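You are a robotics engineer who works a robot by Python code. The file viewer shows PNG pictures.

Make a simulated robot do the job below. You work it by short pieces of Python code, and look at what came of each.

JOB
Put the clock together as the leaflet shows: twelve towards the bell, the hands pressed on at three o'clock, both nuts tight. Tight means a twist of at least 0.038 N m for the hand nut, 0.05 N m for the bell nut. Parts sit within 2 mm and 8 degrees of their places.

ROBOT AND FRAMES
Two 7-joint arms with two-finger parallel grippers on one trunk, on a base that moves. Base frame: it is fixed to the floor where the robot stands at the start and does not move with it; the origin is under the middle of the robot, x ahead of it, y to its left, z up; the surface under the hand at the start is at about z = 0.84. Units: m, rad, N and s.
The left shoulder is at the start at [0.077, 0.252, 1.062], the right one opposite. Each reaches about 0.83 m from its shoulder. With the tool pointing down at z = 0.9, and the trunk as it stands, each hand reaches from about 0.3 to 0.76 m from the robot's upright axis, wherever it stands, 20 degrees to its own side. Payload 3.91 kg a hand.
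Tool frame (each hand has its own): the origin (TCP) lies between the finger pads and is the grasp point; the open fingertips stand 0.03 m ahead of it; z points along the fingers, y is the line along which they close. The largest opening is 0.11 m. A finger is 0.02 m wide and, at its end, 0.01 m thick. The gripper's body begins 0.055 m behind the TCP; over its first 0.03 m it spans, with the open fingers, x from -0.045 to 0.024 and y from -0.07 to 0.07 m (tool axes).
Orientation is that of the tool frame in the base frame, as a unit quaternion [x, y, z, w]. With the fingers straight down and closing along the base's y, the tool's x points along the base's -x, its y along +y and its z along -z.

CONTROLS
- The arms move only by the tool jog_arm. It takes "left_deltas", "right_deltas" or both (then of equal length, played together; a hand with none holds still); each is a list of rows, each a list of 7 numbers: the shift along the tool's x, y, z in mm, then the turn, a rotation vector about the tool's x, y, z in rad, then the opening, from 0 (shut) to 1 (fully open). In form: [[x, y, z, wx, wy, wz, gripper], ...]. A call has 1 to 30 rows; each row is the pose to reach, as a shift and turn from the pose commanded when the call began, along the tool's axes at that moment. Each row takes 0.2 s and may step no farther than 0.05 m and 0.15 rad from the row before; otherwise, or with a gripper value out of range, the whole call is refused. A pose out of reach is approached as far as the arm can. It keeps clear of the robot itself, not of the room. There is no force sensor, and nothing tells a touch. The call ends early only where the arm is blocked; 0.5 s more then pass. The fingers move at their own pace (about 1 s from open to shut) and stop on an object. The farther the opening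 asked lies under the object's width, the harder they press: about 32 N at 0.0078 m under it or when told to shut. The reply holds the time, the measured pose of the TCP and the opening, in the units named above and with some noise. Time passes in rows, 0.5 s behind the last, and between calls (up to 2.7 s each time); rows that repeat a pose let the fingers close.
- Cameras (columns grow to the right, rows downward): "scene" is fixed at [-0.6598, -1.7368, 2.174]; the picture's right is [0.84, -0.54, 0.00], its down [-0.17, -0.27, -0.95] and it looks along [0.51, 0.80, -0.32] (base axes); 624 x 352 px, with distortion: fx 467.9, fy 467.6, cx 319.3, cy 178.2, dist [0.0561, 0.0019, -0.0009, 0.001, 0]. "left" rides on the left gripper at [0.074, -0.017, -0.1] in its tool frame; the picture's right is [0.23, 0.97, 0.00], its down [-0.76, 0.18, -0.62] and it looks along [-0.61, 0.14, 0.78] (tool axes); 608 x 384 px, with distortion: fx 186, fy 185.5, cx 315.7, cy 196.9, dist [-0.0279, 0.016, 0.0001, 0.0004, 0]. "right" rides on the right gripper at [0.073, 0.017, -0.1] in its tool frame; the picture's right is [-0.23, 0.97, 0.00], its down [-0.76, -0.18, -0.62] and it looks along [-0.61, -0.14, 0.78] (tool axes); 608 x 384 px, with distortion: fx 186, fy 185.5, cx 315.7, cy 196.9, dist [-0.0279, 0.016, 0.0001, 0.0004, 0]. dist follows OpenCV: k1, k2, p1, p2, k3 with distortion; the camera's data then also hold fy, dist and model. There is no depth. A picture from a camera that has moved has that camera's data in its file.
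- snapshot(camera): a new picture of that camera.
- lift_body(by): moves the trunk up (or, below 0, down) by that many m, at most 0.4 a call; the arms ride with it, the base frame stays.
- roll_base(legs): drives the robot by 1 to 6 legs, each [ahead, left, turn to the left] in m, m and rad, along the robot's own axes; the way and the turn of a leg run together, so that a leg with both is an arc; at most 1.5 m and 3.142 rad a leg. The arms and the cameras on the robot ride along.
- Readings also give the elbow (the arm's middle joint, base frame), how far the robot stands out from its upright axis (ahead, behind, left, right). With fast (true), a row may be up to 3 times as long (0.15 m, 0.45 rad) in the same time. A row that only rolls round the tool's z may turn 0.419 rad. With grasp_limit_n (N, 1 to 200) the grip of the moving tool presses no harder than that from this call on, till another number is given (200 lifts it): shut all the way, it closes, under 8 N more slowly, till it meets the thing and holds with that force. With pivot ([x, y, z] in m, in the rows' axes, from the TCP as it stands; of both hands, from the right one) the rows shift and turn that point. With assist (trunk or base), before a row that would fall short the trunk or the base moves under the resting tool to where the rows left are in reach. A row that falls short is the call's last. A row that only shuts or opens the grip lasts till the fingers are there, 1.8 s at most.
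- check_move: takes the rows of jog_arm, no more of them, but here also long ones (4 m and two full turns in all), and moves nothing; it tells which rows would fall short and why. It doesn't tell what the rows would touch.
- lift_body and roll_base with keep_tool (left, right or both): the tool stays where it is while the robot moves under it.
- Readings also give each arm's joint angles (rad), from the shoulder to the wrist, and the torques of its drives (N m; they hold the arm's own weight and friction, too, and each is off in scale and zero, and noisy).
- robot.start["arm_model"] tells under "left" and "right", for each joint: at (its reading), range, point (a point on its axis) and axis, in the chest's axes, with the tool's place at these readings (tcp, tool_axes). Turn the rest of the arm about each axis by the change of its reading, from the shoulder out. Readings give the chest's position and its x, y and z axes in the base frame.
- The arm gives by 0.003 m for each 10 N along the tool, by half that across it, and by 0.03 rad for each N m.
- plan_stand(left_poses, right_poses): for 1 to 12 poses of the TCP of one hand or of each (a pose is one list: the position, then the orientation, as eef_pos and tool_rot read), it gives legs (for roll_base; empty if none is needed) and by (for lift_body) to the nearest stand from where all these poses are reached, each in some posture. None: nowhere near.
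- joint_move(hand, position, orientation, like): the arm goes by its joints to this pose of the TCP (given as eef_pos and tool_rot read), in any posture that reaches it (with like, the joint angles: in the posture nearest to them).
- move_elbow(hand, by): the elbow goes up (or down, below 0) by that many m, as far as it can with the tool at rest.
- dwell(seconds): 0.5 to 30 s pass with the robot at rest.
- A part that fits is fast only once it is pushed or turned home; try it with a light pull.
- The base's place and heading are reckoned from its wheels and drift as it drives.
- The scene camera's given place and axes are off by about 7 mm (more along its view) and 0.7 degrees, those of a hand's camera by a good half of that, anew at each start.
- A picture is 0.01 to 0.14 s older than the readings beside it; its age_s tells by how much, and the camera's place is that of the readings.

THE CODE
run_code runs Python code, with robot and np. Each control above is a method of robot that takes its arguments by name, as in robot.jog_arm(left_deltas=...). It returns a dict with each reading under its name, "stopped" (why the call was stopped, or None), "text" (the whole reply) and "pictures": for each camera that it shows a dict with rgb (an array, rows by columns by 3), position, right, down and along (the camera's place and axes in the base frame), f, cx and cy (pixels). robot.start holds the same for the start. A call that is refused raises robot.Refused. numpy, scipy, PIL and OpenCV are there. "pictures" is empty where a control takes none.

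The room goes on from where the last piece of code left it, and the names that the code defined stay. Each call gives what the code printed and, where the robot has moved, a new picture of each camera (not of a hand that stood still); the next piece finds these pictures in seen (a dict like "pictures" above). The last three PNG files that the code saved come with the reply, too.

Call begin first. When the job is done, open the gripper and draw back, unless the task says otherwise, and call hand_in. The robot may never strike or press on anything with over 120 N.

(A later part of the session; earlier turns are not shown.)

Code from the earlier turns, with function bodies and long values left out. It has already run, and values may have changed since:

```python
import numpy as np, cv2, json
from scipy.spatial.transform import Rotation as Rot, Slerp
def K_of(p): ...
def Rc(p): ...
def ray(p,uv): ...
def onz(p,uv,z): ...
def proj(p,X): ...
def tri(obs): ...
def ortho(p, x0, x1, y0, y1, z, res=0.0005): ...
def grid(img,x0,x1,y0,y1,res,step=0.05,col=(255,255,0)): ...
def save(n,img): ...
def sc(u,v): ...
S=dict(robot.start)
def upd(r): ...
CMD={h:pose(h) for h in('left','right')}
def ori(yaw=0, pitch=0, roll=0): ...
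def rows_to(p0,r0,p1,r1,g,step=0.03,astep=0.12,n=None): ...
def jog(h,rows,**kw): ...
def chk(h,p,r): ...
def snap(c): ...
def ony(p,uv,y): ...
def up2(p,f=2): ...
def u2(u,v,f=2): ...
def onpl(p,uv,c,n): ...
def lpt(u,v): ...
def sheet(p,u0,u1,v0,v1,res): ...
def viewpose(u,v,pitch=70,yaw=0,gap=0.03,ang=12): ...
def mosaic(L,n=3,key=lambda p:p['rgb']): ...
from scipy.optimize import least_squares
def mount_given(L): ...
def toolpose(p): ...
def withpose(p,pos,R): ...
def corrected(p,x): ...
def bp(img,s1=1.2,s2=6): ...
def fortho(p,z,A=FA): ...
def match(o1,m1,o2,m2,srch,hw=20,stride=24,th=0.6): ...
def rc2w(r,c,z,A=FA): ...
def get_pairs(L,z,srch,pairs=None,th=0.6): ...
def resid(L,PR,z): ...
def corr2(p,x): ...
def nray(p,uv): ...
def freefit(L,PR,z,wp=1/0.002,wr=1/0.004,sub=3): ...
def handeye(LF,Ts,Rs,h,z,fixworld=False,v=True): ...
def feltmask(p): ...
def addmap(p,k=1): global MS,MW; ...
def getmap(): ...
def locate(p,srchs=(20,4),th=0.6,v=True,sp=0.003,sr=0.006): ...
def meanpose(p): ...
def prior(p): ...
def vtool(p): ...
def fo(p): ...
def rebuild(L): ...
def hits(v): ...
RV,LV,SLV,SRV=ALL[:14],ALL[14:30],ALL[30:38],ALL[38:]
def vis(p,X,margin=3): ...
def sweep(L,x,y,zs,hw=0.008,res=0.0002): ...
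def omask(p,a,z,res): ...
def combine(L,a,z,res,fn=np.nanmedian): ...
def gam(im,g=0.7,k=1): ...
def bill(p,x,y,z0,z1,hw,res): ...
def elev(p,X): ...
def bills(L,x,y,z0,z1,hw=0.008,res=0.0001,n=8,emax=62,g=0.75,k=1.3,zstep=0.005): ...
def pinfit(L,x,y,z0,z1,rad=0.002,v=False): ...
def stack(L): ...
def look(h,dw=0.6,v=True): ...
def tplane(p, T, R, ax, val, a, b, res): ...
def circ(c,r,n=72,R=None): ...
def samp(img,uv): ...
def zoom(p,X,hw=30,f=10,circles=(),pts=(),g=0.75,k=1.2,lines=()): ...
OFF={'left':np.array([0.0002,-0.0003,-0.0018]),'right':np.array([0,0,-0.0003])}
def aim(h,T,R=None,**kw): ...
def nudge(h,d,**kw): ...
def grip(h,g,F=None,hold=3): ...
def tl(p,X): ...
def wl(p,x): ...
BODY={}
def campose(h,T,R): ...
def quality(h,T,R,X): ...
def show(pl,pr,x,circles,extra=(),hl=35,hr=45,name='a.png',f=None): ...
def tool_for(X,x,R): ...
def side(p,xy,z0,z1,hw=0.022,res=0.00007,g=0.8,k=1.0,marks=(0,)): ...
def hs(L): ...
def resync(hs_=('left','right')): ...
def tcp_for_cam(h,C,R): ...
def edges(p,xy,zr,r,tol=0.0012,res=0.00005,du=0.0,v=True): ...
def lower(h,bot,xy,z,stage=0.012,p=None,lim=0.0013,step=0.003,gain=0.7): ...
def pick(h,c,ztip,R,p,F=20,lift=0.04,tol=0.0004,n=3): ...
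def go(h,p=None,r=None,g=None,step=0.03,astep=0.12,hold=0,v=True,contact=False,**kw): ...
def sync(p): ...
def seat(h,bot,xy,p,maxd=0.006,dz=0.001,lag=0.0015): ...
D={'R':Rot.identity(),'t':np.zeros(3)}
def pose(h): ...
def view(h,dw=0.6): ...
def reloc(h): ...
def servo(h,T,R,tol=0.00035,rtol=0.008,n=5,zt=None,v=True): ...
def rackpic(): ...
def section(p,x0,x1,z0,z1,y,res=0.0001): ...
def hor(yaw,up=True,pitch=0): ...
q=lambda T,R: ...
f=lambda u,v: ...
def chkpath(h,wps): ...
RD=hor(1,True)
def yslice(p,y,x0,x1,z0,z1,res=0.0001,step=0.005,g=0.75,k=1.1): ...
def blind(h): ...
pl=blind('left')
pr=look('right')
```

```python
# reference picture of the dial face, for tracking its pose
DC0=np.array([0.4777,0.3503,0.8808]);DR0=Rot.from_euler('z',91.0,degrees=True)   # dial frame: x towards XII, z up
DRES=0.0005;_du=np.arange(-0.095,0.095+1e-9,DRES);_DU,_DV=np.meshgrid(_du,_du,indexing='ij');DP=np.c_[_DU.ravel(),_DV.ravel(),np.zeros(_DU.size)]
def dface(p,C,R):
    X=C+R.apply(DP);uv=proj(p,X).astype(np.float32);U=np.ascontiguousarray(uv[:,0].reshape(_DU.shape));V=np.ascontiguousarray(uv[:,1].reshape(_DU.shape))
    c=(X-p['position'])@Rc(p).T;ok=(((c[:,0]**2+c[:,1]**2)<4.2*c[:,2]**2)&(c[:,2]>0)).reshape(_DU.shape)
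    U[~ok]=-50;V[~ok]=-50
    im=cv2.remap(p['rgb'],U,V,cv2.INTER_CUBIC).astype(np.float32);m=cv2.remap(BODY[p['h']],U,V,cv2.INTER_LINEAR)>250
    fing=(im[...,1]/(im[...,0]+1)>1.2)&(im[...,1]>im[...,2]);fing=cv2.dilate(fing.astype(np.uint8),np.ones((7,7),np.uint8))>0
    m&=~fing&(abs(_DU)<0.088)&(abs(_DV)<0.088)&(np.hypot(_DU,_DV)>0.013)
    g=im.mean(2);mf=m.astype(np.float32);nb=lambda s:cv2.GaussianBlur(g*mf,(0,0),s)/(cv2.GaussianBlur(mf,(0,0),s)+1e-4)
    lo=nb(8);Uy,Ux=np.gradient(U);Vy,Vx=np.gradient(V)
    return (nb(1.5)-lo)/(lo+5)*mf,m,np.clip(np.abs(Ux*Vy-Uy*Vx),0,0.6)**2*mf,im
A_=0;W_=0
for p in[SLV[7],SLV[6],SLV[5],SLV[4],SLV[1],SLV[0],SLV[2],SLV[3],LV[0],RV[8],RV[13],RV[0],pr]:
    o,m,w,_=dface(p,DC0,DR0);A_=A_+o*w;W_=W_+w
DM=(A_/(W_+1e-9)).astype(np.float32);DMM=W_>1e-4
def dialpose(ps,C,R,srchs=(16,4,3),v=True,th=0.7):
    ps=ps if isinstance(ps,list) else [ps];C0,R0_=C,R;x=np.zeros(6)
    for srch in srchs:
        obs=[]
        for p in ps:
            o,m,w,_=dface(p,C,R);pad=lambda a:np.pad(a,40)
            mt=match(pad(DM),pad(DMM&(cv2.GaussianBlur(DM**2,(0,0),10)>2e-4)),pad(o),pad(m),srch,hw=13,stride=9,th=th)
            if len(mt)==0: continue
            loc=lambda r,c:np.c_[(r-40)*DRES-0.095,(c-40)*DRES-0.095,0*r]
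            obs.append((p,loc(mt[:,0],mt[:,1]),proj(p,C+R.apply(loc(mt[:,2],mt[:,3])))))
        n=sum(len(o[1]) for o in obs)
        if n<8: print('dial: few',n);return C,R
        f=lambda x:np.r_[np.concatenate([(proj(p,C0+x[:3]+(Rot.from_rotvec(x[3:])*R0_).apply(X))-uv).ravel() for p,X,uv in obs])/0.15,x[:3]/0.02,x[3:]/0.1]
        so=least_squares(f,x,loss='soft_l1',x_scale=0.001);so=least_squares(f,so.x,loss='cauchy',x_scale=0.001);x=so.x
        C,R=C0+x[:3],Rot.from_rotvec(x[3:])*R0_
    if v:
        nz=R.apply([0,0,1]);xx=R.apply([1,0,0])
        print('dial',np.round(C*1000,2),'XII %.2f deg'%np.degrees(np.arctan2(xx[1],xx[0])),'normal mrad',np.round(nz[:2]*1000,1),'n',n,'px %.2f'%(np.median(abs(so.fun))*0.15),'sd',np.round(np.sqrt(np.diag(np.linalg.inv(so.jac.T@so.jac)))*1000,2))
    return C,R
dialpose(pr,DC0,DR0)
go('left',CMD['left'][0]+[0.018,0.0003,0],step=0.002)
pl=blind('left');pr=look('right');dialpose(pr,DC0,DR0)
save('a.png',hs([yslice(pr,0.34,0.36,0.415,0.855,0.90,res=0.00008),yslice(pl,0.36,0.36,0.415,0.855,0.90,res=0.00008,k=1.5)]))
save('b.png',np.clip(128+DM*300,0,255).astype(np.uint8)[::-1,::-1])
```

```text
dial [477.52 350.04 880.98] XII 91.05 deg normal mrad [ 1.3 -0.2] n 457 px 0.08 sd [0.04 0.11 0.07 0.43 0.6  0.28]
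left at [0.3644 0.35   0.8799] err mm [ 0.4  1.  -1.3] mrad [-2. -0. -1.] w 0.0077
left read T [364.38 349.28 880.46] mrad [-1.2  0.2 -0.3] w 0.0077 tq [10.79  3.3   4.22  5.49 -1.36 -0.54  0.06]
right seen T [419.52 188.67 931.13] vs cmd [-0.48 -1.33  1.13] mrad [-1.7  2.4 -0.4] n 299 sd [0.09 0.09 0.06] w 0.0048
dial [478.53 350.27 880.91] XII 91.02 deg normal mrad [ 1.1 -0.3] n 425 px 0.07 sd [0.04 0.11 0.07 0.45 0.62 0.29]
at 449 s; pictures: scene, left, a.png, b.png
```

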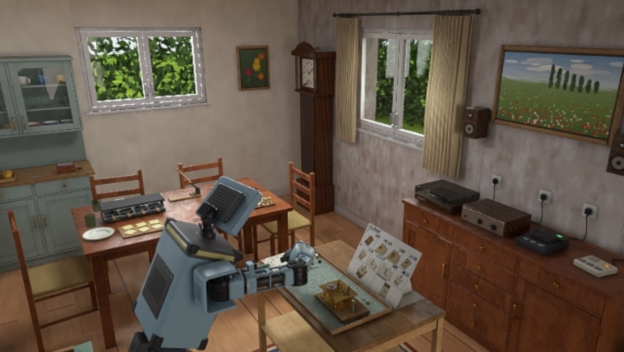

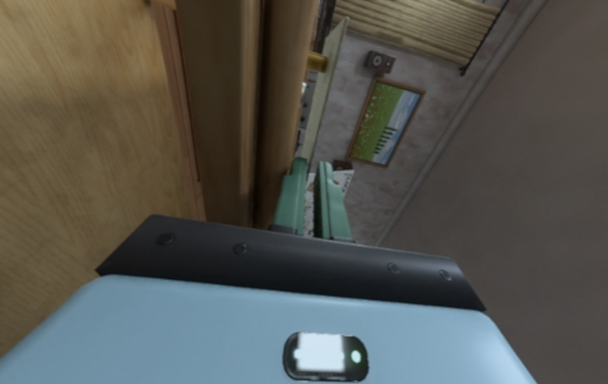

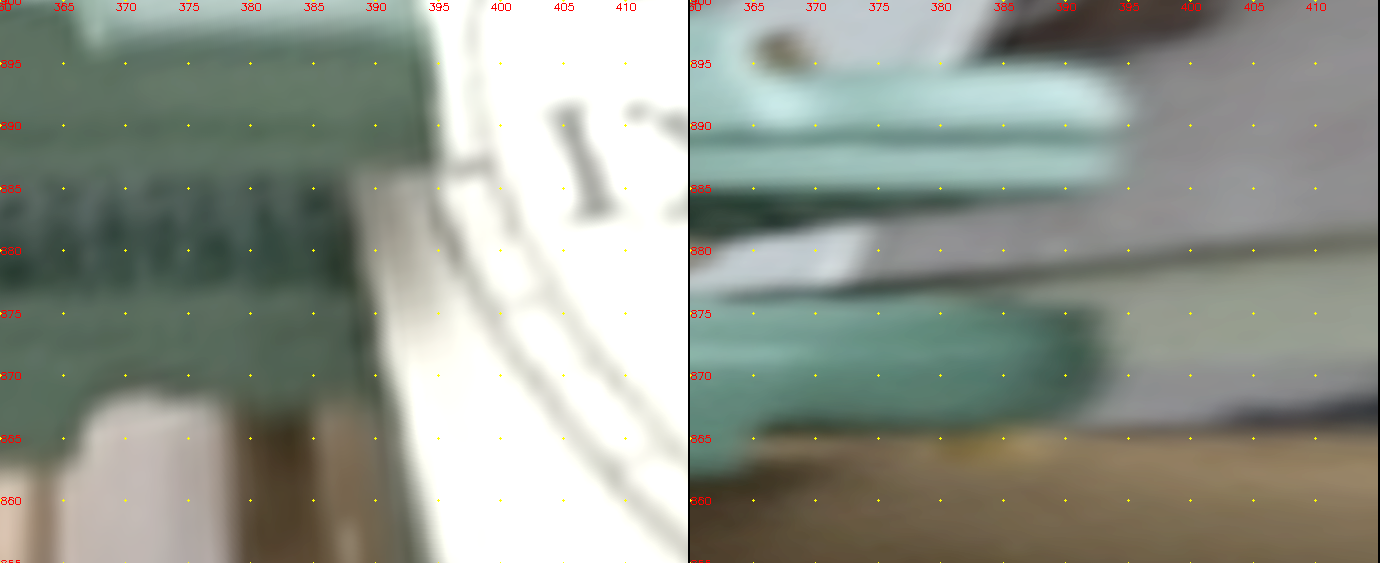

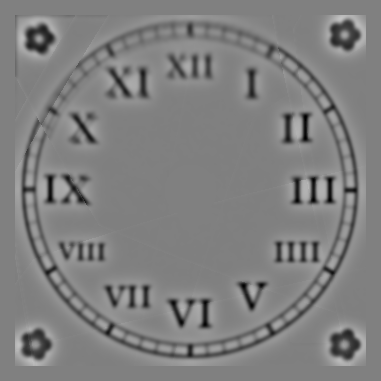

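```python
go('left',CMD['left'][0]+[0.0105,0,0],step=0.002)
pl=blind('left');pr=look('right');C,R=dialpose(pr,DC0,DR0)
grip('left',0,200,hold=4)
pl=blind('left');pr=look('right');C,R=dialpose(pr,C,R)
go('left',CMD['left'][0]+[0,0,0.008],step=0.002)
pl=blind('left');pr=look('right');C,R=dialpose(pr,C+[0,0,0.005],R)
save('a.png',hs([yslice(pr,0.34,0.36,0.425,0.855,0.91,res=0.0001),yslice(pl,0.36,0.36,0.425,0.855,0.91,res=0.0001,k=1.5)]))
```

```text
left at [0.3742 0.3508 0.8821] err mm [-0.3  1.8  0.9] mrad [-1. -1.  2.] w 0.0078
left read T [374.47 350.01 881.54] mrad [-0.2  0.3  0.3] w 0.0078 tq [11.53  2.76  4.37  5.32 -1.49 -0.6   0.04]
right seen T [419.56 188.68 931.12] vs cmd [-0.44 -1.32  1.12] mrad [-1.6  2.5 -0.5] n 301 sd [0.09 0.09 0.05] w 0.0048
dial [479.53 350.14 881.02] XII 91.11 deg normal mrad [ 1.3 -0.2] n 400 px 0.08 sd [0.05 0.11 0.08 0.46 0.68 0.3 ]
left width 0.0018
left read T [375.14 349.11 880.29] mrad [0.3 7.8 0.2] w 0.0018 tq [12.56  3.26  5.31  5.32 -2.24 -1.01  0.06]
right seen T [419.68 188.7  931.11] vs cmd [-0.32 -1.3   1.11] mrad [-1.5  2.8 -0.5] n 297 sd [0.09 0.09 0.06] w 0.0048
dial [479.82 350.23 881.85] XII 91.05 deg normal mrad [16.8  0.5] n 407 px 0.09 sd [0.05 0.12 0.08 0.48 0.69 0.31]
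left at [0.3752 0.351  0.8899] err mm [0.7 2.  0.7] mrad [ 2. 10.  1.] w 0.0018
left read T [375.23 349.65 889.6 ] mrad [2.7 4.3 0.1] w 0.0018 tq [12.59  2.16  5.56  5.19 -2.34 -1.02  0.06]
right seen T [419.7  188.71 931.05] vs cmd [-0.3  -1.29  1.05] mrad [-1.7  2.8 -0.4] n 299 sd [0.09 0.09 0.06] w 0.0048
dial [480.04 350.28 890.2 ] XII 91.09 deg normal mrad [16.1 -4.3] n 396 px 0.08 sd [0.05 0.12 0.08 0.43 0.65 0.28]
at 457 s; pictures: scene, left, a.png
```

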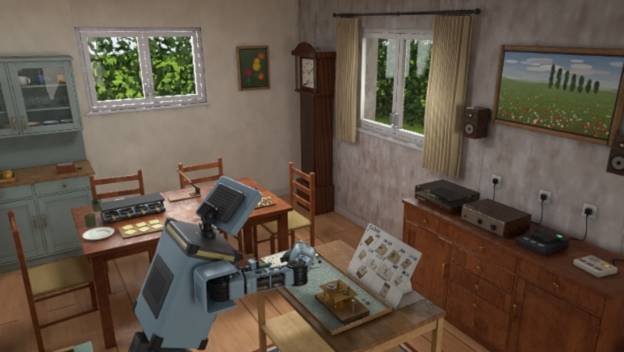

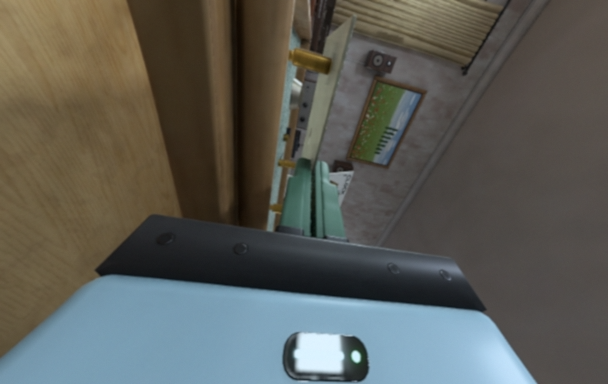

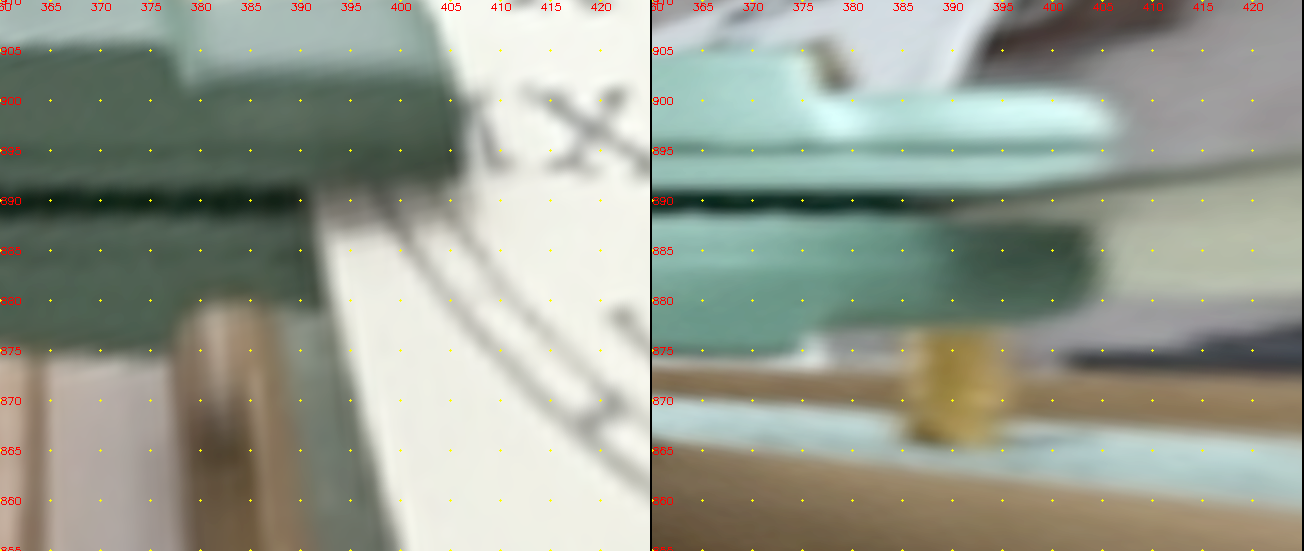

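```python
HD=(pl['R'].inv().apply(C-pl['T']),pl['R'].inv()*R);print(HD[0])
go('left',CMD['left'][0]+[0,0,0.03],step=0.006)
pl=blind('left');pr=look('right');C,R=dialpose(pr,pl['T']+pl['R'].apply(HD[0]),pl['R']*HD[1]);print(pl['R'].inv().apply(C-pl['T']))
go('right',[0.44,0.10,1.0],ori(5,0,30),step=0.025)
print(chkpath('right',[([0.45,-0.04,1.08],hor(90,True)),([0.45,0.045,1.08],hor(90,True))]))
print(chkpath('left',[([0.39,0.35,1.0],RD),([0.41,0.32,1.06],hor(-45)),([0.45,0.235,1.08],hor(-90,True))]))
```

```text
[-0.0012  0.001   0.1048]
left at [0.3749 0.3497 0.92  ] err mm [0.4 0.7 0.8] mrad [ 4.  6. -1.] w 0.0018
left read T [374.4  349.46 919.1 ] mrad [1.7 4.5 0.1] w 0.0018 tq [12.44  2.5   5.54  5.24 -2.41 -0.92  0.03]
right seen T [419.7  188.74 931.04] vs cmd [-0.3  -1.26  1.04] mrad [-1.8  2.7 -0.5] n 306 sd [0.09 0.09 0.06] w 0.0048
dial [478.99 350.18 920.21] XII 91.13 deg normal mrad [16.2 -3.3] n 336 px 0.08 sd [0.05 0.14 0.08 0.43 0.78 0.31]
[-0.0011  0.0016  0.1046]
right at [0.4395 0.0984 1.0001] err mm [-0.5 -1.6  0.1] mrad [ 3.  2. -2.] w 0.0048
4 rows: every row is in reach
6 rows: every row is in reach
at 461 s; pictures: scene, right, left
```

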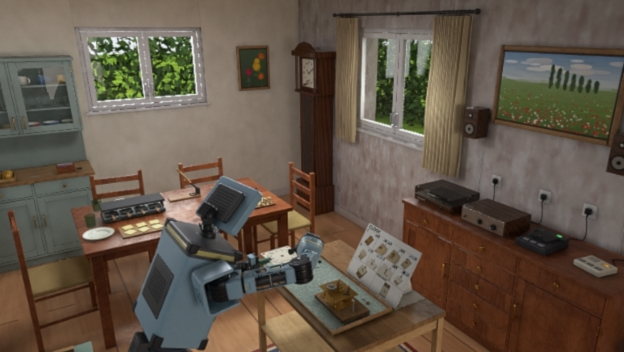

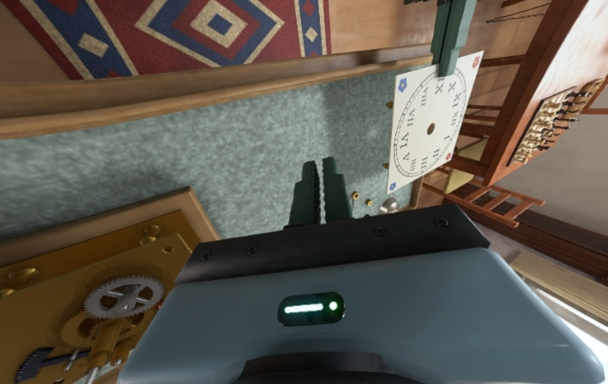

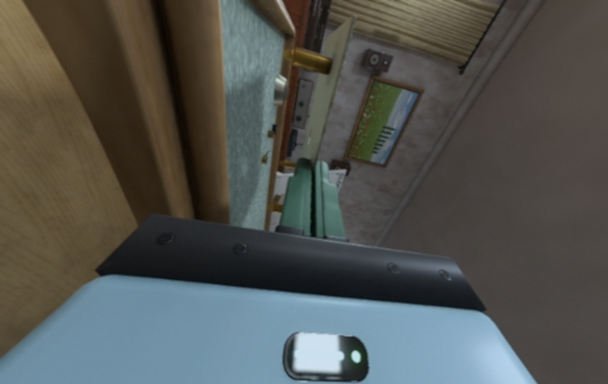

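```python
RH=hor(90,True)
go('right',[0.44,0.03,1.10],g=0.15);go('right',[0.45,-0.05,1.13],RH)
go('left',[0.39,0.35,1.0],step=0.012)
go('left',[0.41,0.32,1.05],hor(-45,True,0.5),step=0.012,astep=0.06)
go('left',[0.45,0.235,1.07],hor(-90,True,0.9),step=0.012,astep=0.06)
pl=blind('left');pr=look('right')
C,R=dialpose(pr,pl['T']+pl['R'].apply(HD[0]),pl['R']*HD[1]);print(pl['R'].inv().apply(C-pl['T']))
```

```text
right at [0.4402 0.0289 1.1023] err mm [ 0.2 -1.1  2.3] mrad [ 3.  0. -4.] w 0.0169
right at [ 0.4503 -0.0517  1.1312] err mm [ 0.3 -1.7  1.2] mrad [ 0.  3. -2.] w 0.0169
left at [0.3897 0.3502 0.9991] err mm [-0.3  0.2 -0.9] mrad [2. 2. 1.] w 0.0018
left at [0.41   0.3217 1.0516] err mm [0.  1.7 1.6] mrad [ 2. -2.  2.] w 0.0018
left at [0.4503 0.2341 1.0698] err mm [ 0.3 -0.9 -0.2] mrad [-1.  0.  9.] w 0.0018
left read T [ 450.51  234.64 1069.96] mrad [ 1.5  4.1 -0.6] w 0.0018 tq [18.48 -1.11  7.   -2.4   1.5  -1.32  0.08]
right seen T [ 450.87  -51.73 1130.34] vs cmd [ 0.87 -1.73  0.34] mrad [-2.2  0.8 -3.4] n 566 sd [0.12 0.08 0.16] w 0.0169
dial [ 451.46  129.53 1072.53] XII 0.06 deg normal mrad [3.7 4.1] n 151 px 0.12 sd [0.04 0.17 0.07 0.79 0.76 0.68]
[0.001  0.0011 0.1051]
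at 475 s; pictures: scene, right, left
```

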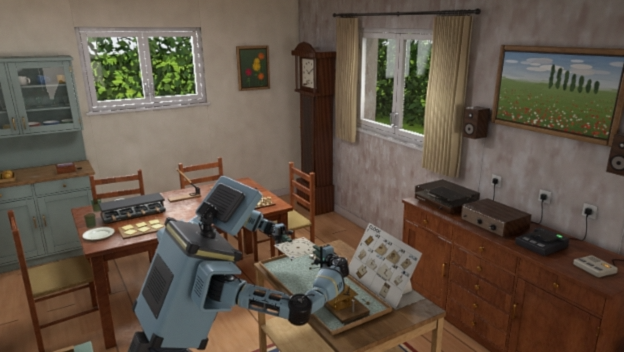

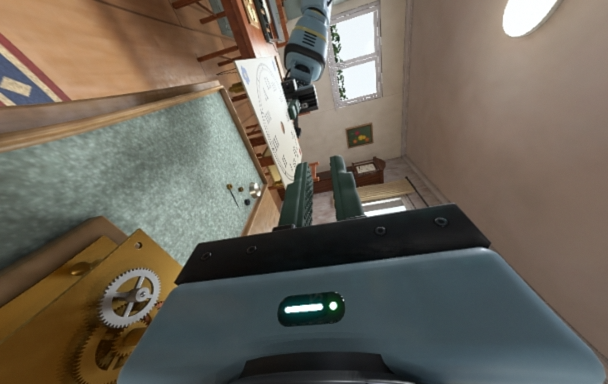

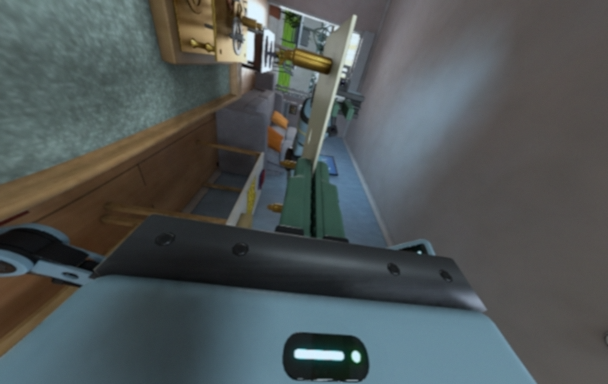

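```python
OFF['right']=pr['T']-CMD['right'][0]
Ce=C+R.apply([0,-0.09,-0.001]);print('III edge',Ce)
aim('right',Ce+[0,-0.045,0],step=0.015)
pr=look('right')
FEET=np.array([[sx*0.068,sy*0.05,0] for sx in(1,-1) for sy in(1,-1)])
out=[]
for p in(pl,pr):
    for f_ in FEET:
        X=C+R.apply(f_)
        if vis(p,X-[0,0,0.025]): out.append(side(p,X[:2],C[2]-0.042,C[2]+0.002,hw=0.01,res=0.00008,k=1.5,marks=(0,-0.003,0.003,-0.005,0.005)))
save('a.png',hs(out));print(C)
```

```text
III edge [0.4515 0.0395 1.0719]
right at [ 0.4519 -0.0042  1.0724] err mm [ 1.2 -0.5  0.8] mrad [ 0.  3. -2.] w 0.0169
right seen T [ 452.06   -3.97 1071.83] vs cmd [ 1.38 -0.23  0.27] mrad [-1.9  0.4 -3.6] n 569 sd [0.09 0.06 0.12] w 0.0169
[0.4515 0.1295 1.0725]
at 477 s; pictures: scene, right
```

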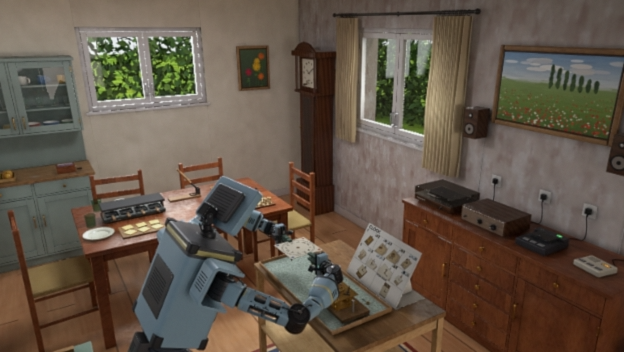

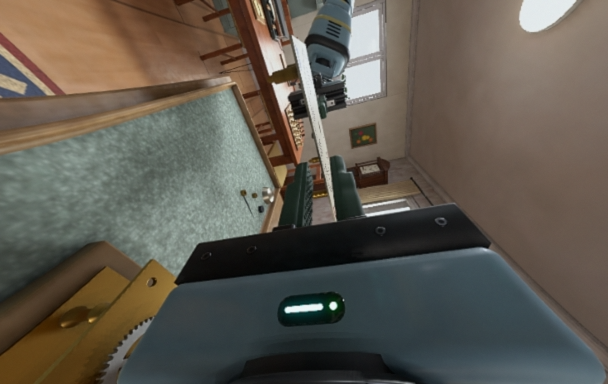

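View /workdir/runs/start0/a.png

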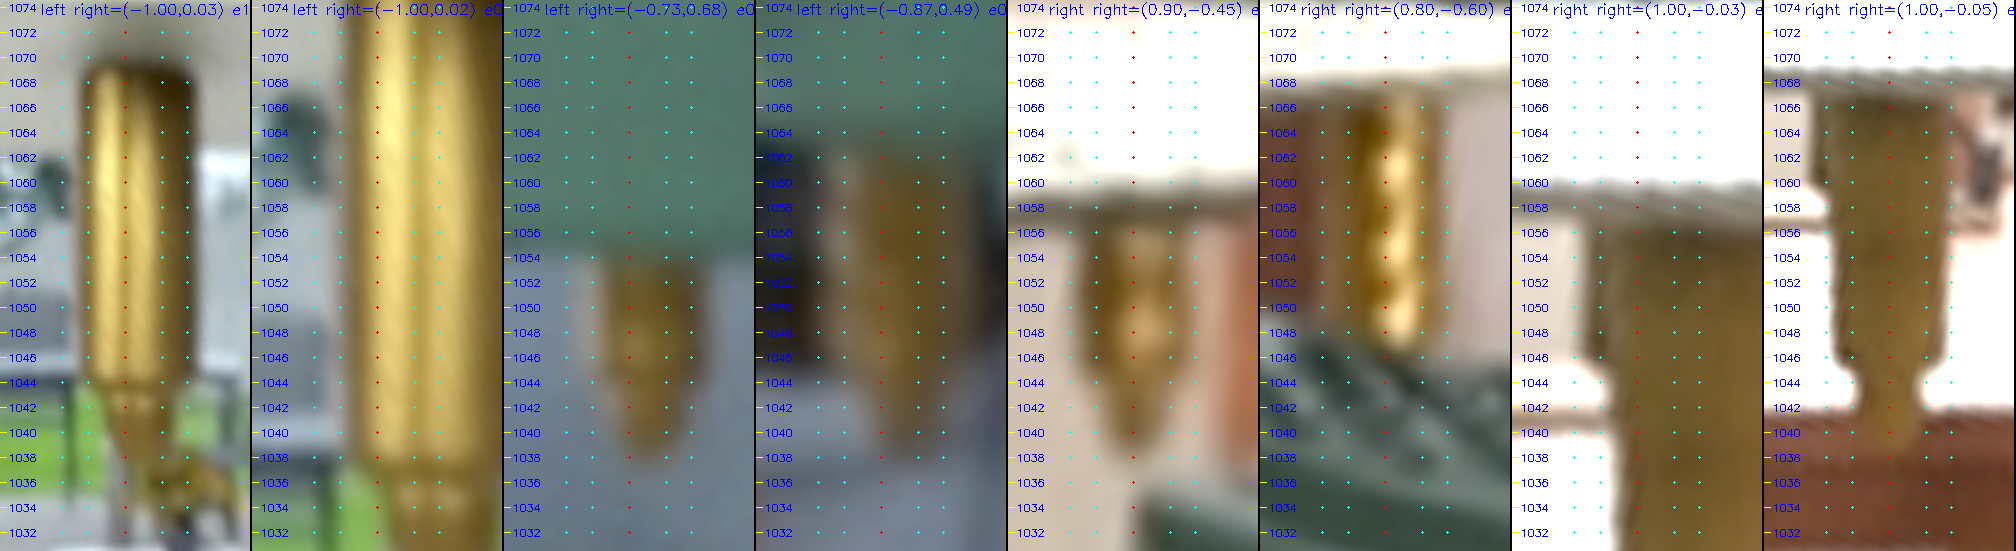

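```python
nudge('right',[-0.0004,0.049,0],step=0.008)
pr=look('right');pl=blind('left')
print('tcp vs dial',R.inv().apply(pr['T']-C)*1000)
def xslice(p,x,y0,y1,z0,z1,res=0.0001,step=0.005,g=0.75,k=1.1):
    ys=np.arange(y0,y1,res);zs=np.arange(z1,z0,-res);YY,ZZ=np.meshgrid(ys,zs)
    uv=proj(p,np.c_[np.full(YY.size,x),YY.ravel(),ZZ.ravel()]).astype(np.float32)
    im=gam(cv2.remap(p['rgb'],uv[:,0].reshape(YY.shape),uv[:,1].reshape(YY.shape),cv2.INTER_CUBIC),g,k)
    for y in np.arange(np.ceil(y0/step)*step,y1,step):
        for z in np.arange(np.ceil(z0/step)*step,z1,step):
            c_,r_=int(round((y-y0)/res)),int(round((z1-z)/res));cv2.circle(im,(c_,r_),1,(255,255,0),-1)
            if y-y0<step*0.99: cv2.putText(im,'%.0f'%(z*1000),(0,r_+4),0,0.35,(255,0,0),1)
        cv2.putText(im,'%.0f'%(y*1000),(c_-10,10),0,0.35,(255,0,0),1)
    return im
save('a.png',hs([xslice(pr,0.4415,0.015,0.085,1.045,1.10),xslice(pl,0.4615,0.015,0.085,1.045,1.10)]))
```

```text
right at [0.4499 0.0435 1.071 ] err mm [-0.4 -1.8 -0.6] mrad [-3.  3. -2.] w 0.0169
right seen T [ 450.43   44.03 1071.51] vs cmd [ 0.15 -1.23 -0.06] mrad [-1.4 -0.3 -3.2] n 598 sd [0.09 0.06 0.09] w 0.0169
left read T [ 450.48  234.39 1069.89] mrad [ 1.7  4.2 -0.5] w 0.0018 tq [18.06 -0.9   7.05 -2.09  1.58 -1.32  0.05]
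tcp vs dial [ -1.1091 -85.4971  -1.3824]
at 480 s; pictures: scene, right, a.png
```

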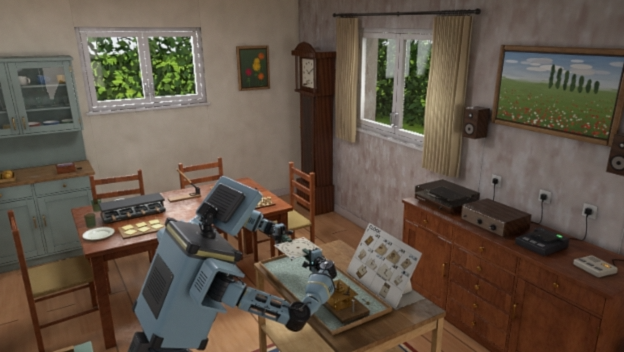

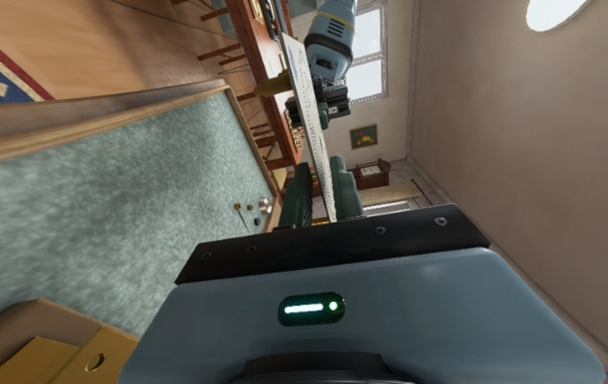

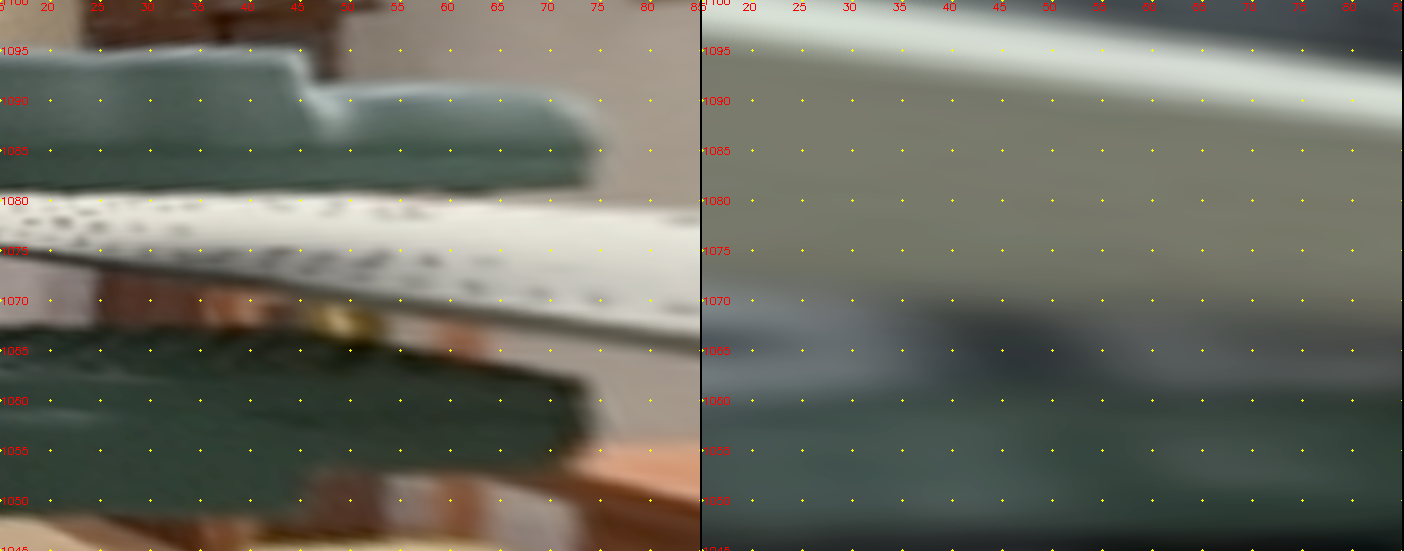

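```python
grip('right',0.05,200,hold=1);grip('right',0,200,hold=4)
pr=look('right');pl=blind('left');print(pr['tq'])
assert 0.0008<pr['w']<0.003
grip('left',0.12,hold=2)
pr2=look('right');pl=blind('left');print(pr2['tq'])
save('a.png',hs([zoom(p,p['T'],80,4) for p in(pr,pr2)]))
```

```text
right width 0.0059
right width 0.0017
right seen T [ 450.13   44.78 1071.2 ] vs cmd [-0.15 -0.47 -0.37] mrad [-2.8 -0.3 -2. ] n 596 sd [0.09 0.06 0.09] w 0.0017
left read T [ 450.41  234.47 1069.83] mrad [1.3 2.7 0.5] w 0.0018 tq [18.29 -0.74  7.16 -2.3   1.59 -1.49  0.06]
[19.13  3.02  8.26  2.22  0.89 -0.36 -0.04]
left width 0.0138
right seen T [ 450.23   44.63 1070.65] vs cmd [-0.05 -0.62 -0.92] mrad [-9.2  0.5 -3.3] n 590 sd [0.09 0.06 0.09] w 0.0017
left read T [ 450.29  235.08 1069.31] mrad [1.5 2.2 0.4] w 0.0138 tq [16.62 -1.55  6.02 -2.12  0.69 -0.72  0.06]
[20.53  1.97  9.63  3.69  1.63 -0.46 -0.04]
at 486 s; pictures: scene, right, left, a.png
```

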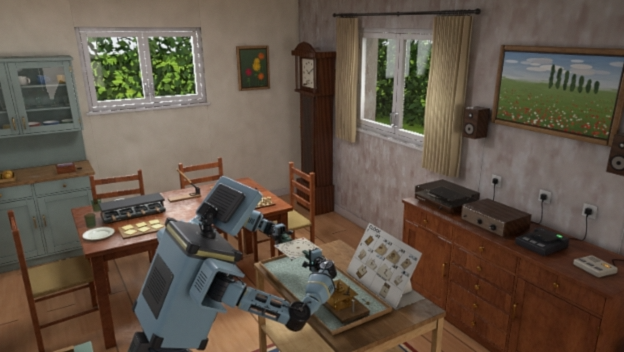

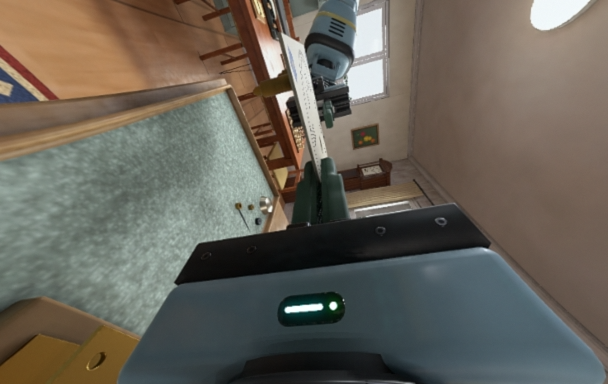

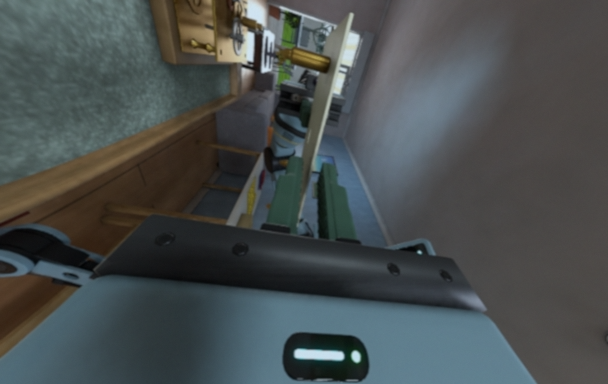

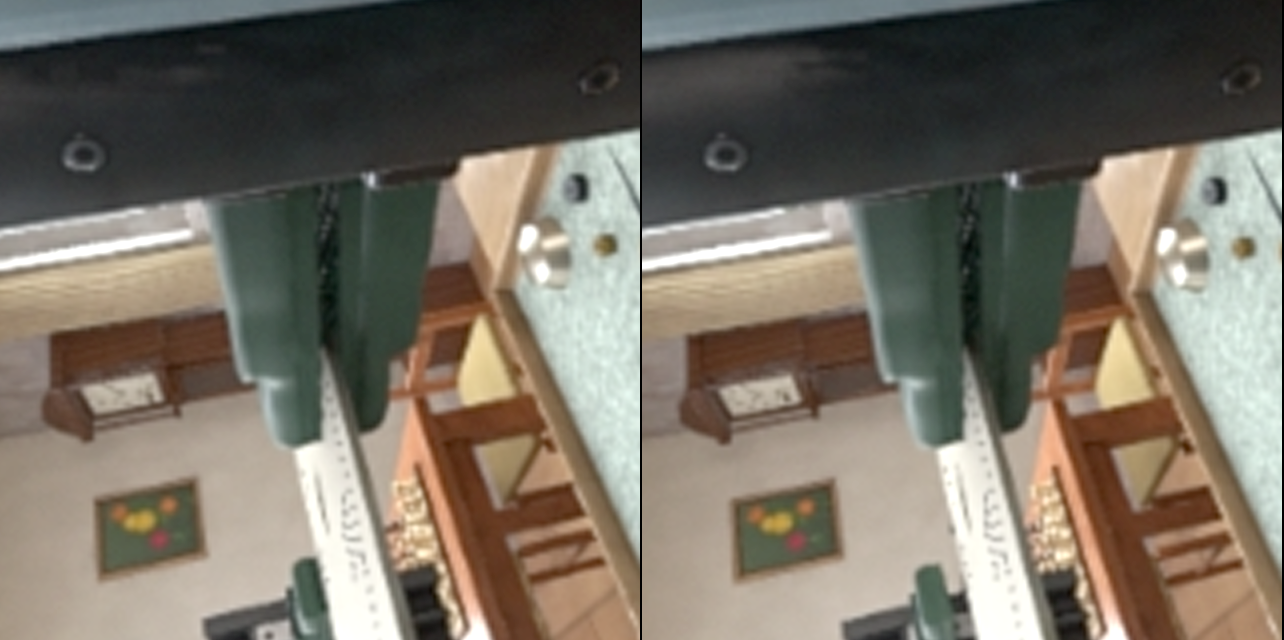

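```python
go('left',CMD['left'][0]+[0,0.05,0],step=0.012,g=0.1)
HR=(pr['R'].inv().apply(C-pr['T']),pr['R'].inv()*R);print(HR[0])
CF=np.array([0.53580,-0.1091,0.9465]);RF=Rot.from_euler('z',-92.95,degrees=True)
for Cc,o in[([0.44,0.09,1.12],(-20,20,-25)),([0.45,0.08,1.12],(-30,20,-20)),([0.46,0.09,1.10],(-20,15,-30)),([0.48,0.10,1.08],(-25,15,-30)),([0.48,0.10,1.05],(-20,15,-35))]:
    Rr_=ori(*o);T=tcp_for_cam('left',Cc,Rr_)
    print(T,o,quality('left',T,Rr_,CF),[np.round(proj(campose('left',T,Rr_),CF+RF.apply([a,b,0]))[0]).tolist() for a in(-.09,.09) for b in(-.09,.09)],chkpath('left',[([0.47,0.25,1.1],Rr_),(T,Rr_)])[:110])
```

```text
left at [0.449  0.286  1.0708] err mm [-1.   1.   0.8] mrad [3. 3. 1.] w 0.0106
[-0.0012  0.0016  0.0847]
[0.526  0.0284 1.0564] (-20, 20, -25) uv [264. 120.] px/mm across 0.81 up 0.58 elev 38 az -64 [[306.0, 21.0], [332.0, 181.0], [180.0, 45.0], [247.0, 161.0]] 10 rows: left hand would fall short: row 3, 4, 5, 6, 10 (row 3: joint 3, 7 at its end (1 is at the shoulder); 
[0.5288 0.0113 1.0544] (-30, 20, -20) uv [269. 133.] px/mm across 0.80 up 0.57 elev 40 az -66 [[299.0, 21.0], [347.0, 183.0], [181.0, 75.0], [258.0, 178.0]] 10 rows: left hand would fall short: row 3, 4, 5, 6, 7, 10 (row 3: joint 3, 7 at its end (1 is at the shoulder
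[0.537  0.023  1.0305] (-20, 15, -30) uv [261. 130.] px/mm across 0.85 up 0.63 elev 36 az -69 [[305.0, 23.0], [329.0, 199.0], [183.0, 51.0], [244.0, 173.0]] 10 rows: left hand would fall short: row 3, 4, 5, 6, 7, 8, 10 (row 3: joint 3, 7 at its end (1 is at the shoul
[0.5508 0.0266 1.0105] (-25, 15, -30) uv [247. 135.] px/mm across 0.89 up 0.70 elev 32 az -75 [[270.0, 10.0], [323.0, 204.0], [166.0, 62.0], [238.0, 182.0]] 10 rows: left hand would fall short: row 2, 3, 4, 5, 6, 7, 8, 9, 10 (row 2: joint 3, 7 at its end (1 is at the
[0.5534 0.0259 0.9839] (-20, 15, -35) uv [236. 133.] px/mm across 0.98 up 0.81 elev 26 az -75 [[255.0, -5.0], [311.0, 215.0], [153.0, 43.0], [229.0, 178.0]] 10 rows: left hand would fall short: row 2, 3, 4, 5, 6, 7, 8, 9, 10 (row 2: joint 3, 7 at its end (1 is at the
at 487 s; pictures: scene, left
```

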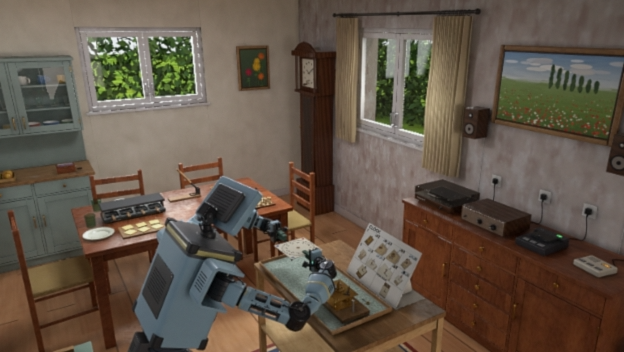

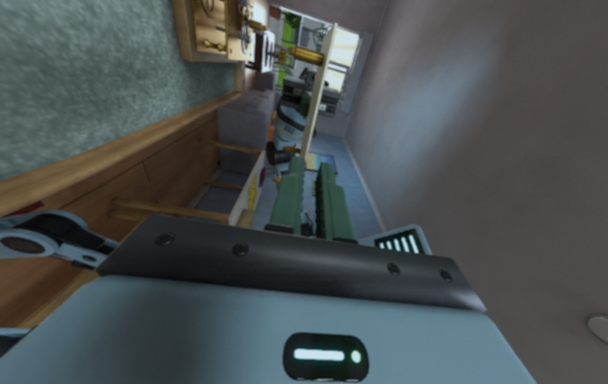

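```python
for Cc,o in[([0.55,0.12,1.12],(-90,True,-50)),([0.56,0.12,1.10],(-85,True,-50)),([0.56,0.12,1.06],(-85,True,-45)),([0.56,0.13,1.03],(-85,True,-40))]:
    Rr_=hor(*o);T=tcp_for_cam('left',Cc,Rr_)
    print(T,o,quality('left',T,Rr_,CF),[np.round(proj(campose('left',T,Rr_),CF+RF.apply([a,b,0]))[0]).tolist() for a in(-.09,.09) for b in(-.09,.09)],chkpath('left',[(T,Rr_)])[:110])
def hand_for(C,R,H): 
    Rt=R*H[1].inv();return np.array(C)-Rt.apply(H[0]),Rt
T1,R1=hand_for(CF+[0,0,0.10],RF,HR);print(T1,(R1*hor(-3).inv()).as_rotvec())
print(chkpath('right',[([0.44,-0.04,1.07],hor(45)),(T1,R1),(T1-[0,0,0.1],R1),(T1-[0.045,0,0.1],R1)]))
```

```text
[0.476  0.0463 1.0542] (-90, True, -50) uv [360.  78.] px/mm across 0.93 up 0.62 elev 37 az -94 [[289.0, 146.0], [340.0, -108.0], [368.0, 142.0], [427.0, 14.0]] 3 rows: left hand would fall short: row 3 (row 3: joint 3, 7 at its end (1 is at the shoulder); short by 0.059
[0.4927 0.0401 1.0342] (-85, True, -50) uv [361. 108.] px/mm across 0.85 up 0.63 elev 34 az -96 [[289.0, 171.0], [353.0, -44.0], [365.0, 165.0], [424.0, 54.0]] 3 rows: left hand would fall short: row 3 (row 3: joint 3, 7 at its end (1 is at the shoulder); short by 0.064
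[0.4932 0.0346 1.0009] (-85, True, -45) uv [369. 114.] px/mm across 0.91 up 0.74 elev 26 az -96 [[296.0, 186.0], [376.0, -57.0], [367.0, 170.0], [429.0, 54.0]] 3 rows: left hand would fall short: row 3 (row 3: joint 3, 7 at its end (1 is at the shoulder); short by 0.042
[0.4936 0.0398 0.978 ] (-85, True, -40) uv [376. 117.] px/mm across 0.92 up 0.79 elev 19 az -96 [[308.0, 196.0], [401.0, -54.0], [369.0, 171.0], [430.0, 55.0]] 3 rows: left hand would fall short: row 3 (row 3: joint 3, 7 at its end (1 is at the shoulder); short by 0.012
[ 0.4512 -0.1033  1.0448] [-0.0041 -0.0011 -0.0021]
7 rows: every row is in reach
at 487 s; pictures: scene
```

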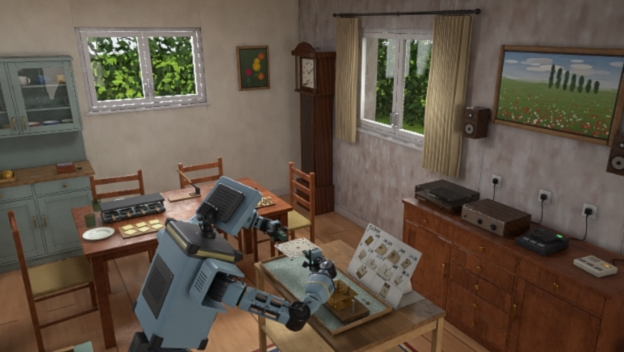

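```python
go('right',[0.44,-0.04,1.07],hor(45),step=0.012,astep=0.06)
go('right',T1,R1,step=0.012,astep=0.06)
go('left',[0.45,0.33,1.08],hor(-45));go('left',[0.48,0.36,1.07],hor(0));go('left',[0.50,0.33,1.07],ori(0))
print(S['left_joint angles'],S['right_joint angles'],S['right_elbow'])
for Cc,o in[([0.44,0.09,1.12],(-20,20,-25)),([0.46,0.11,1.12],(-20,15,-30)),([0.48,0.12,1.10],(-25,15,-30)),([0.48,0.12,1.05],(-20,15,-35))]:
    Rr_=ori(*o);T=tcp_for_cam('left',Cc,Rr_)
    print(T,o,chkpath('left',[(T,Rr_)]))
```

```text
right at [ 0.4404 -0.0399  1.0708] err mm [0.4 0.1 0.8] mrad [-2. 13.  6.] w 0.0017
right at [ 0.4499 -0.1022  1.0461] err mm [-1.4  1.1  1.3] mrad [-1. 10.  3.] w 0.0017
left at [0.4509 0.33   1.079 ] err mm [ 0.9 -0.  -1. ] mrad [ 1.  2. -3.] w 0.0106
NOTE ["left hand out of reach, approached as far as the arm can: row 6 (row 6: the arm would meet the robot's body; short by 0.005 m and 0.087 rad)"]
Traceback (most recent call last):
  File "code99", line 4, in <module>
    go('left',[0.45,0.33,1.08],hor(-45));go('left',[0.48,0.36,1.07],hor(0));go('left',[0.50,0.33,1.07],ori(0))
                                         ~~^^^^^^^^^^^^^^^^^^^^^^^^^^^^^^^^
  File "code54", line 20, in go
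    raise RuntimeError('short or stopped at %s, wanted %s'%(pm,p))
RuntimeError: short or stopped at [0.4716 0.3526 1.0726], wanted [0.48 0.36 1.07]
at 500 s; pictures: scene, right, left
```

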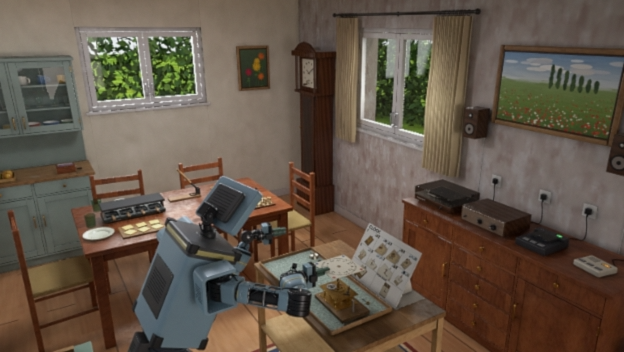

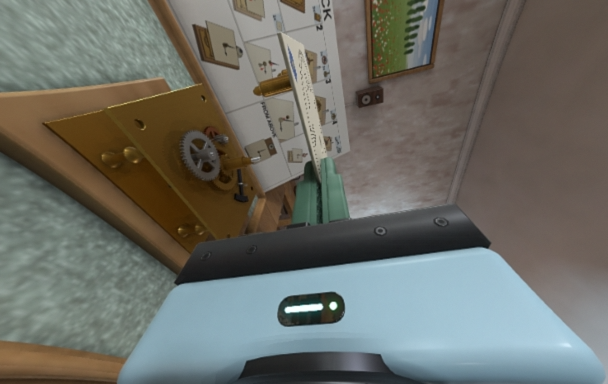

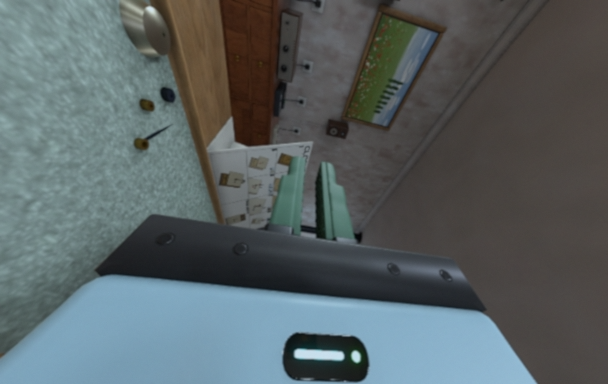

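```python
print(S['left_joint angles'])
def jmove(h,T,R,like=None):
    T0=D['R'].inv().apply(np.array(T,float)-D['t']);R0_=D['R'].inv()*R
    kw={} if like is None else dict(like=[float(x) for x in like])
    r=upd(robot.joint_move(hand=h,position=[float(x) for x in T0],orientation=[float(x) for x in R0_.as_quat()],**kw))
    CMD[h]=(np.array(T,float),R);OFF[h]=np.zeros(3);pm,rm=pose(h);print(r['stopped'],pm,(rm*R.inv()).as_rotvec(),S[h+'_joint angles'])
    return r
jmove('left',[0.46,0.38,1.10],ori(0),like=[2.39,0.61,-1.6,1.55,1.87,-1.6,0.88])
for Cc,o in[([0.44,0.09,1.12],(-20,20,-25)),([0.46,0.11,1.12],(-20,15,-30)),([0.48,0.12,1.10],(-25,15,-30)),([0.48,0.12,1.05],(-20,15,-35))]:
    Rr_=ori(*o);T=tcp_for_cam('left',Cc,Rr_)
    print(T,o,chkpath('left',[(T,Rr_)]))
```

```text
[0.827, -0.243, 0.148, 2.171, -2.854, 1.035, 1.129]
None [0.4592 0.3808 1.0999] [-0.002  0.002 -0.   ] [2.351, 0.618, -1.618, 1.333, 1.792, -1.761, 0.731]
[0.526  0.0284 1.0564] (-20, 20, -25) 4 rows: every row is in reach
[0.537  0.043  1.0505] (-20, 15, -30) 4 rows: every row is in reach
[0.5508 0.0466 1.0305] (-25, 15, -30) 4 rows: left hand would fall short: row 4 (row 4: the arm is stretched; short by 0.031 m and 0.07 rad; no clear posture reaches the last pose from here; it does with the base 0.1 m ahead and 0.0 to the left; it does with the tool turned by [0.14, -0.419, 0.279] rad about the base axes; with assist the robot looks for a place from which the rows are in reach)
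[0.5534 0.0459 0.9839] (-20, 15, -35) 4 rows: left hand would fall short: row 4 (row 4: the arm is stretched; short by 0.02 m and 0.035 rad; no clear posture reaches the last pose from here; it does with the base 0.1 m ahead and 0.0 to the left; it does with the tool turned by [0.175, -0.384, 0.297] rad about the base axes; with assist the robot looks for a place from which the rows are in reach)
at 508 s; pictures: scene, left
```

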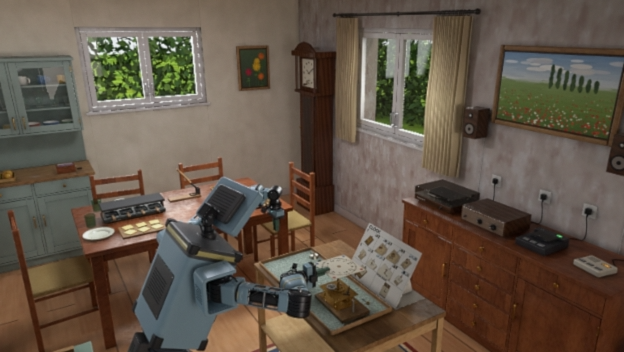

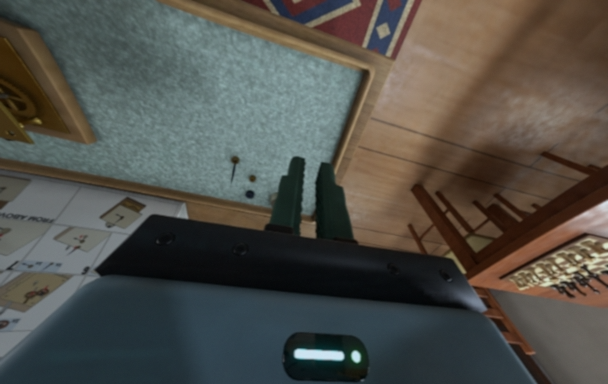

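```python
nudge('right',[0,0,-0.05],step=0.012)
VD=(np.array([0.535,0.055,1.05]),ori(-20,15,-30))
go('left',[0.52,0.15,1.07],VD[1],g=0.05);go('left',VD[0],step=0.02)
pl=look('left');pr=look('right')
C,R=dialpose(pl,pr['T']+pr['R'].apply(HR[0]),pr['R']*HR[1])
print('by right hand',pr['T']+pr['R'].apply(HR[0]),((pr['R']*HR[1])*RF.inv()).as_rotvec())
HOLES=np.array([[0.5892,-0.0441],[0.5823,-0.1797],[0.4893,-0.0388],[0.4822,-0.1745]])
def dialerr(C,R):
    e=(R*RF.inv()).as_rotvec();print('centre off',np.round((C-CF)*1000,2),'rot mrad',np.round(e*1000,1))
    tips=C+R.apply(FEET+[0,0,-0.034]);print('pegs off',[np.round((t[:2]-HOLES[np.argmin(np.linalg.norm(HOLES-t[:2],axis=1))])*1000,1).tolist()+[round((t[2]-0.9185)*1000,1)] for t in tips]);return e
dialerr(C,R)
```

```text
right at [ 0.4505 -0.1032  0.9934] err mm [-0.8  0.1 -1.4] mrad [-1. 10.  3.] w 0.0017
left at [0.52   0.1506 1.0692] err mm [-0.   0.6 -0.8] mrad [-2.  1. -4.] w 0.0052
left at [0.5368 0.0531 1.05  ] err mm [ 1.8 -1.9  0. ] mrad [-2. -2. -0.] w 0.0052
left seen T [ 537.02   53.19 1050.2 ] vs cmd [ 2.02 -1.81  0.2 ] mrad [-0.8 -2.9 -1.2] n 1101 sd [0.07 0.06 0.04] w 0.0052
right seen T [ 451.97 -103.55  995.29] vs cmd [ 0.72 -0.22  0.48] mrad [-6.1  9.3  2.6] n 222 sd [0.05 0.09 0.09] w 0.0017
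dial [ 536.56 -109.51  995.42] XII -92.84 deg normal mrad [7.5 7.2] n 602 px 0.09 sd [0.02 0.05 0.03 0.27 0.31 0.18]
by right hand [ 0.5365 -0.1091  0.9962] [-0.0061  0.0093  0.0026]
centre off [ 0.76 -0.41 48.92] rot mrad [-7.1  7.5  1.9]
pegs off [[0.6, -0.5, np.float64(43.1)], [0.8, -0.7, np.float64(43.8)], [0.4, -0.2, np.float64(42.1)], [0.4, -0.6, np.float64(42.8)]]
at 514 s; pictures: scene, right, left
```

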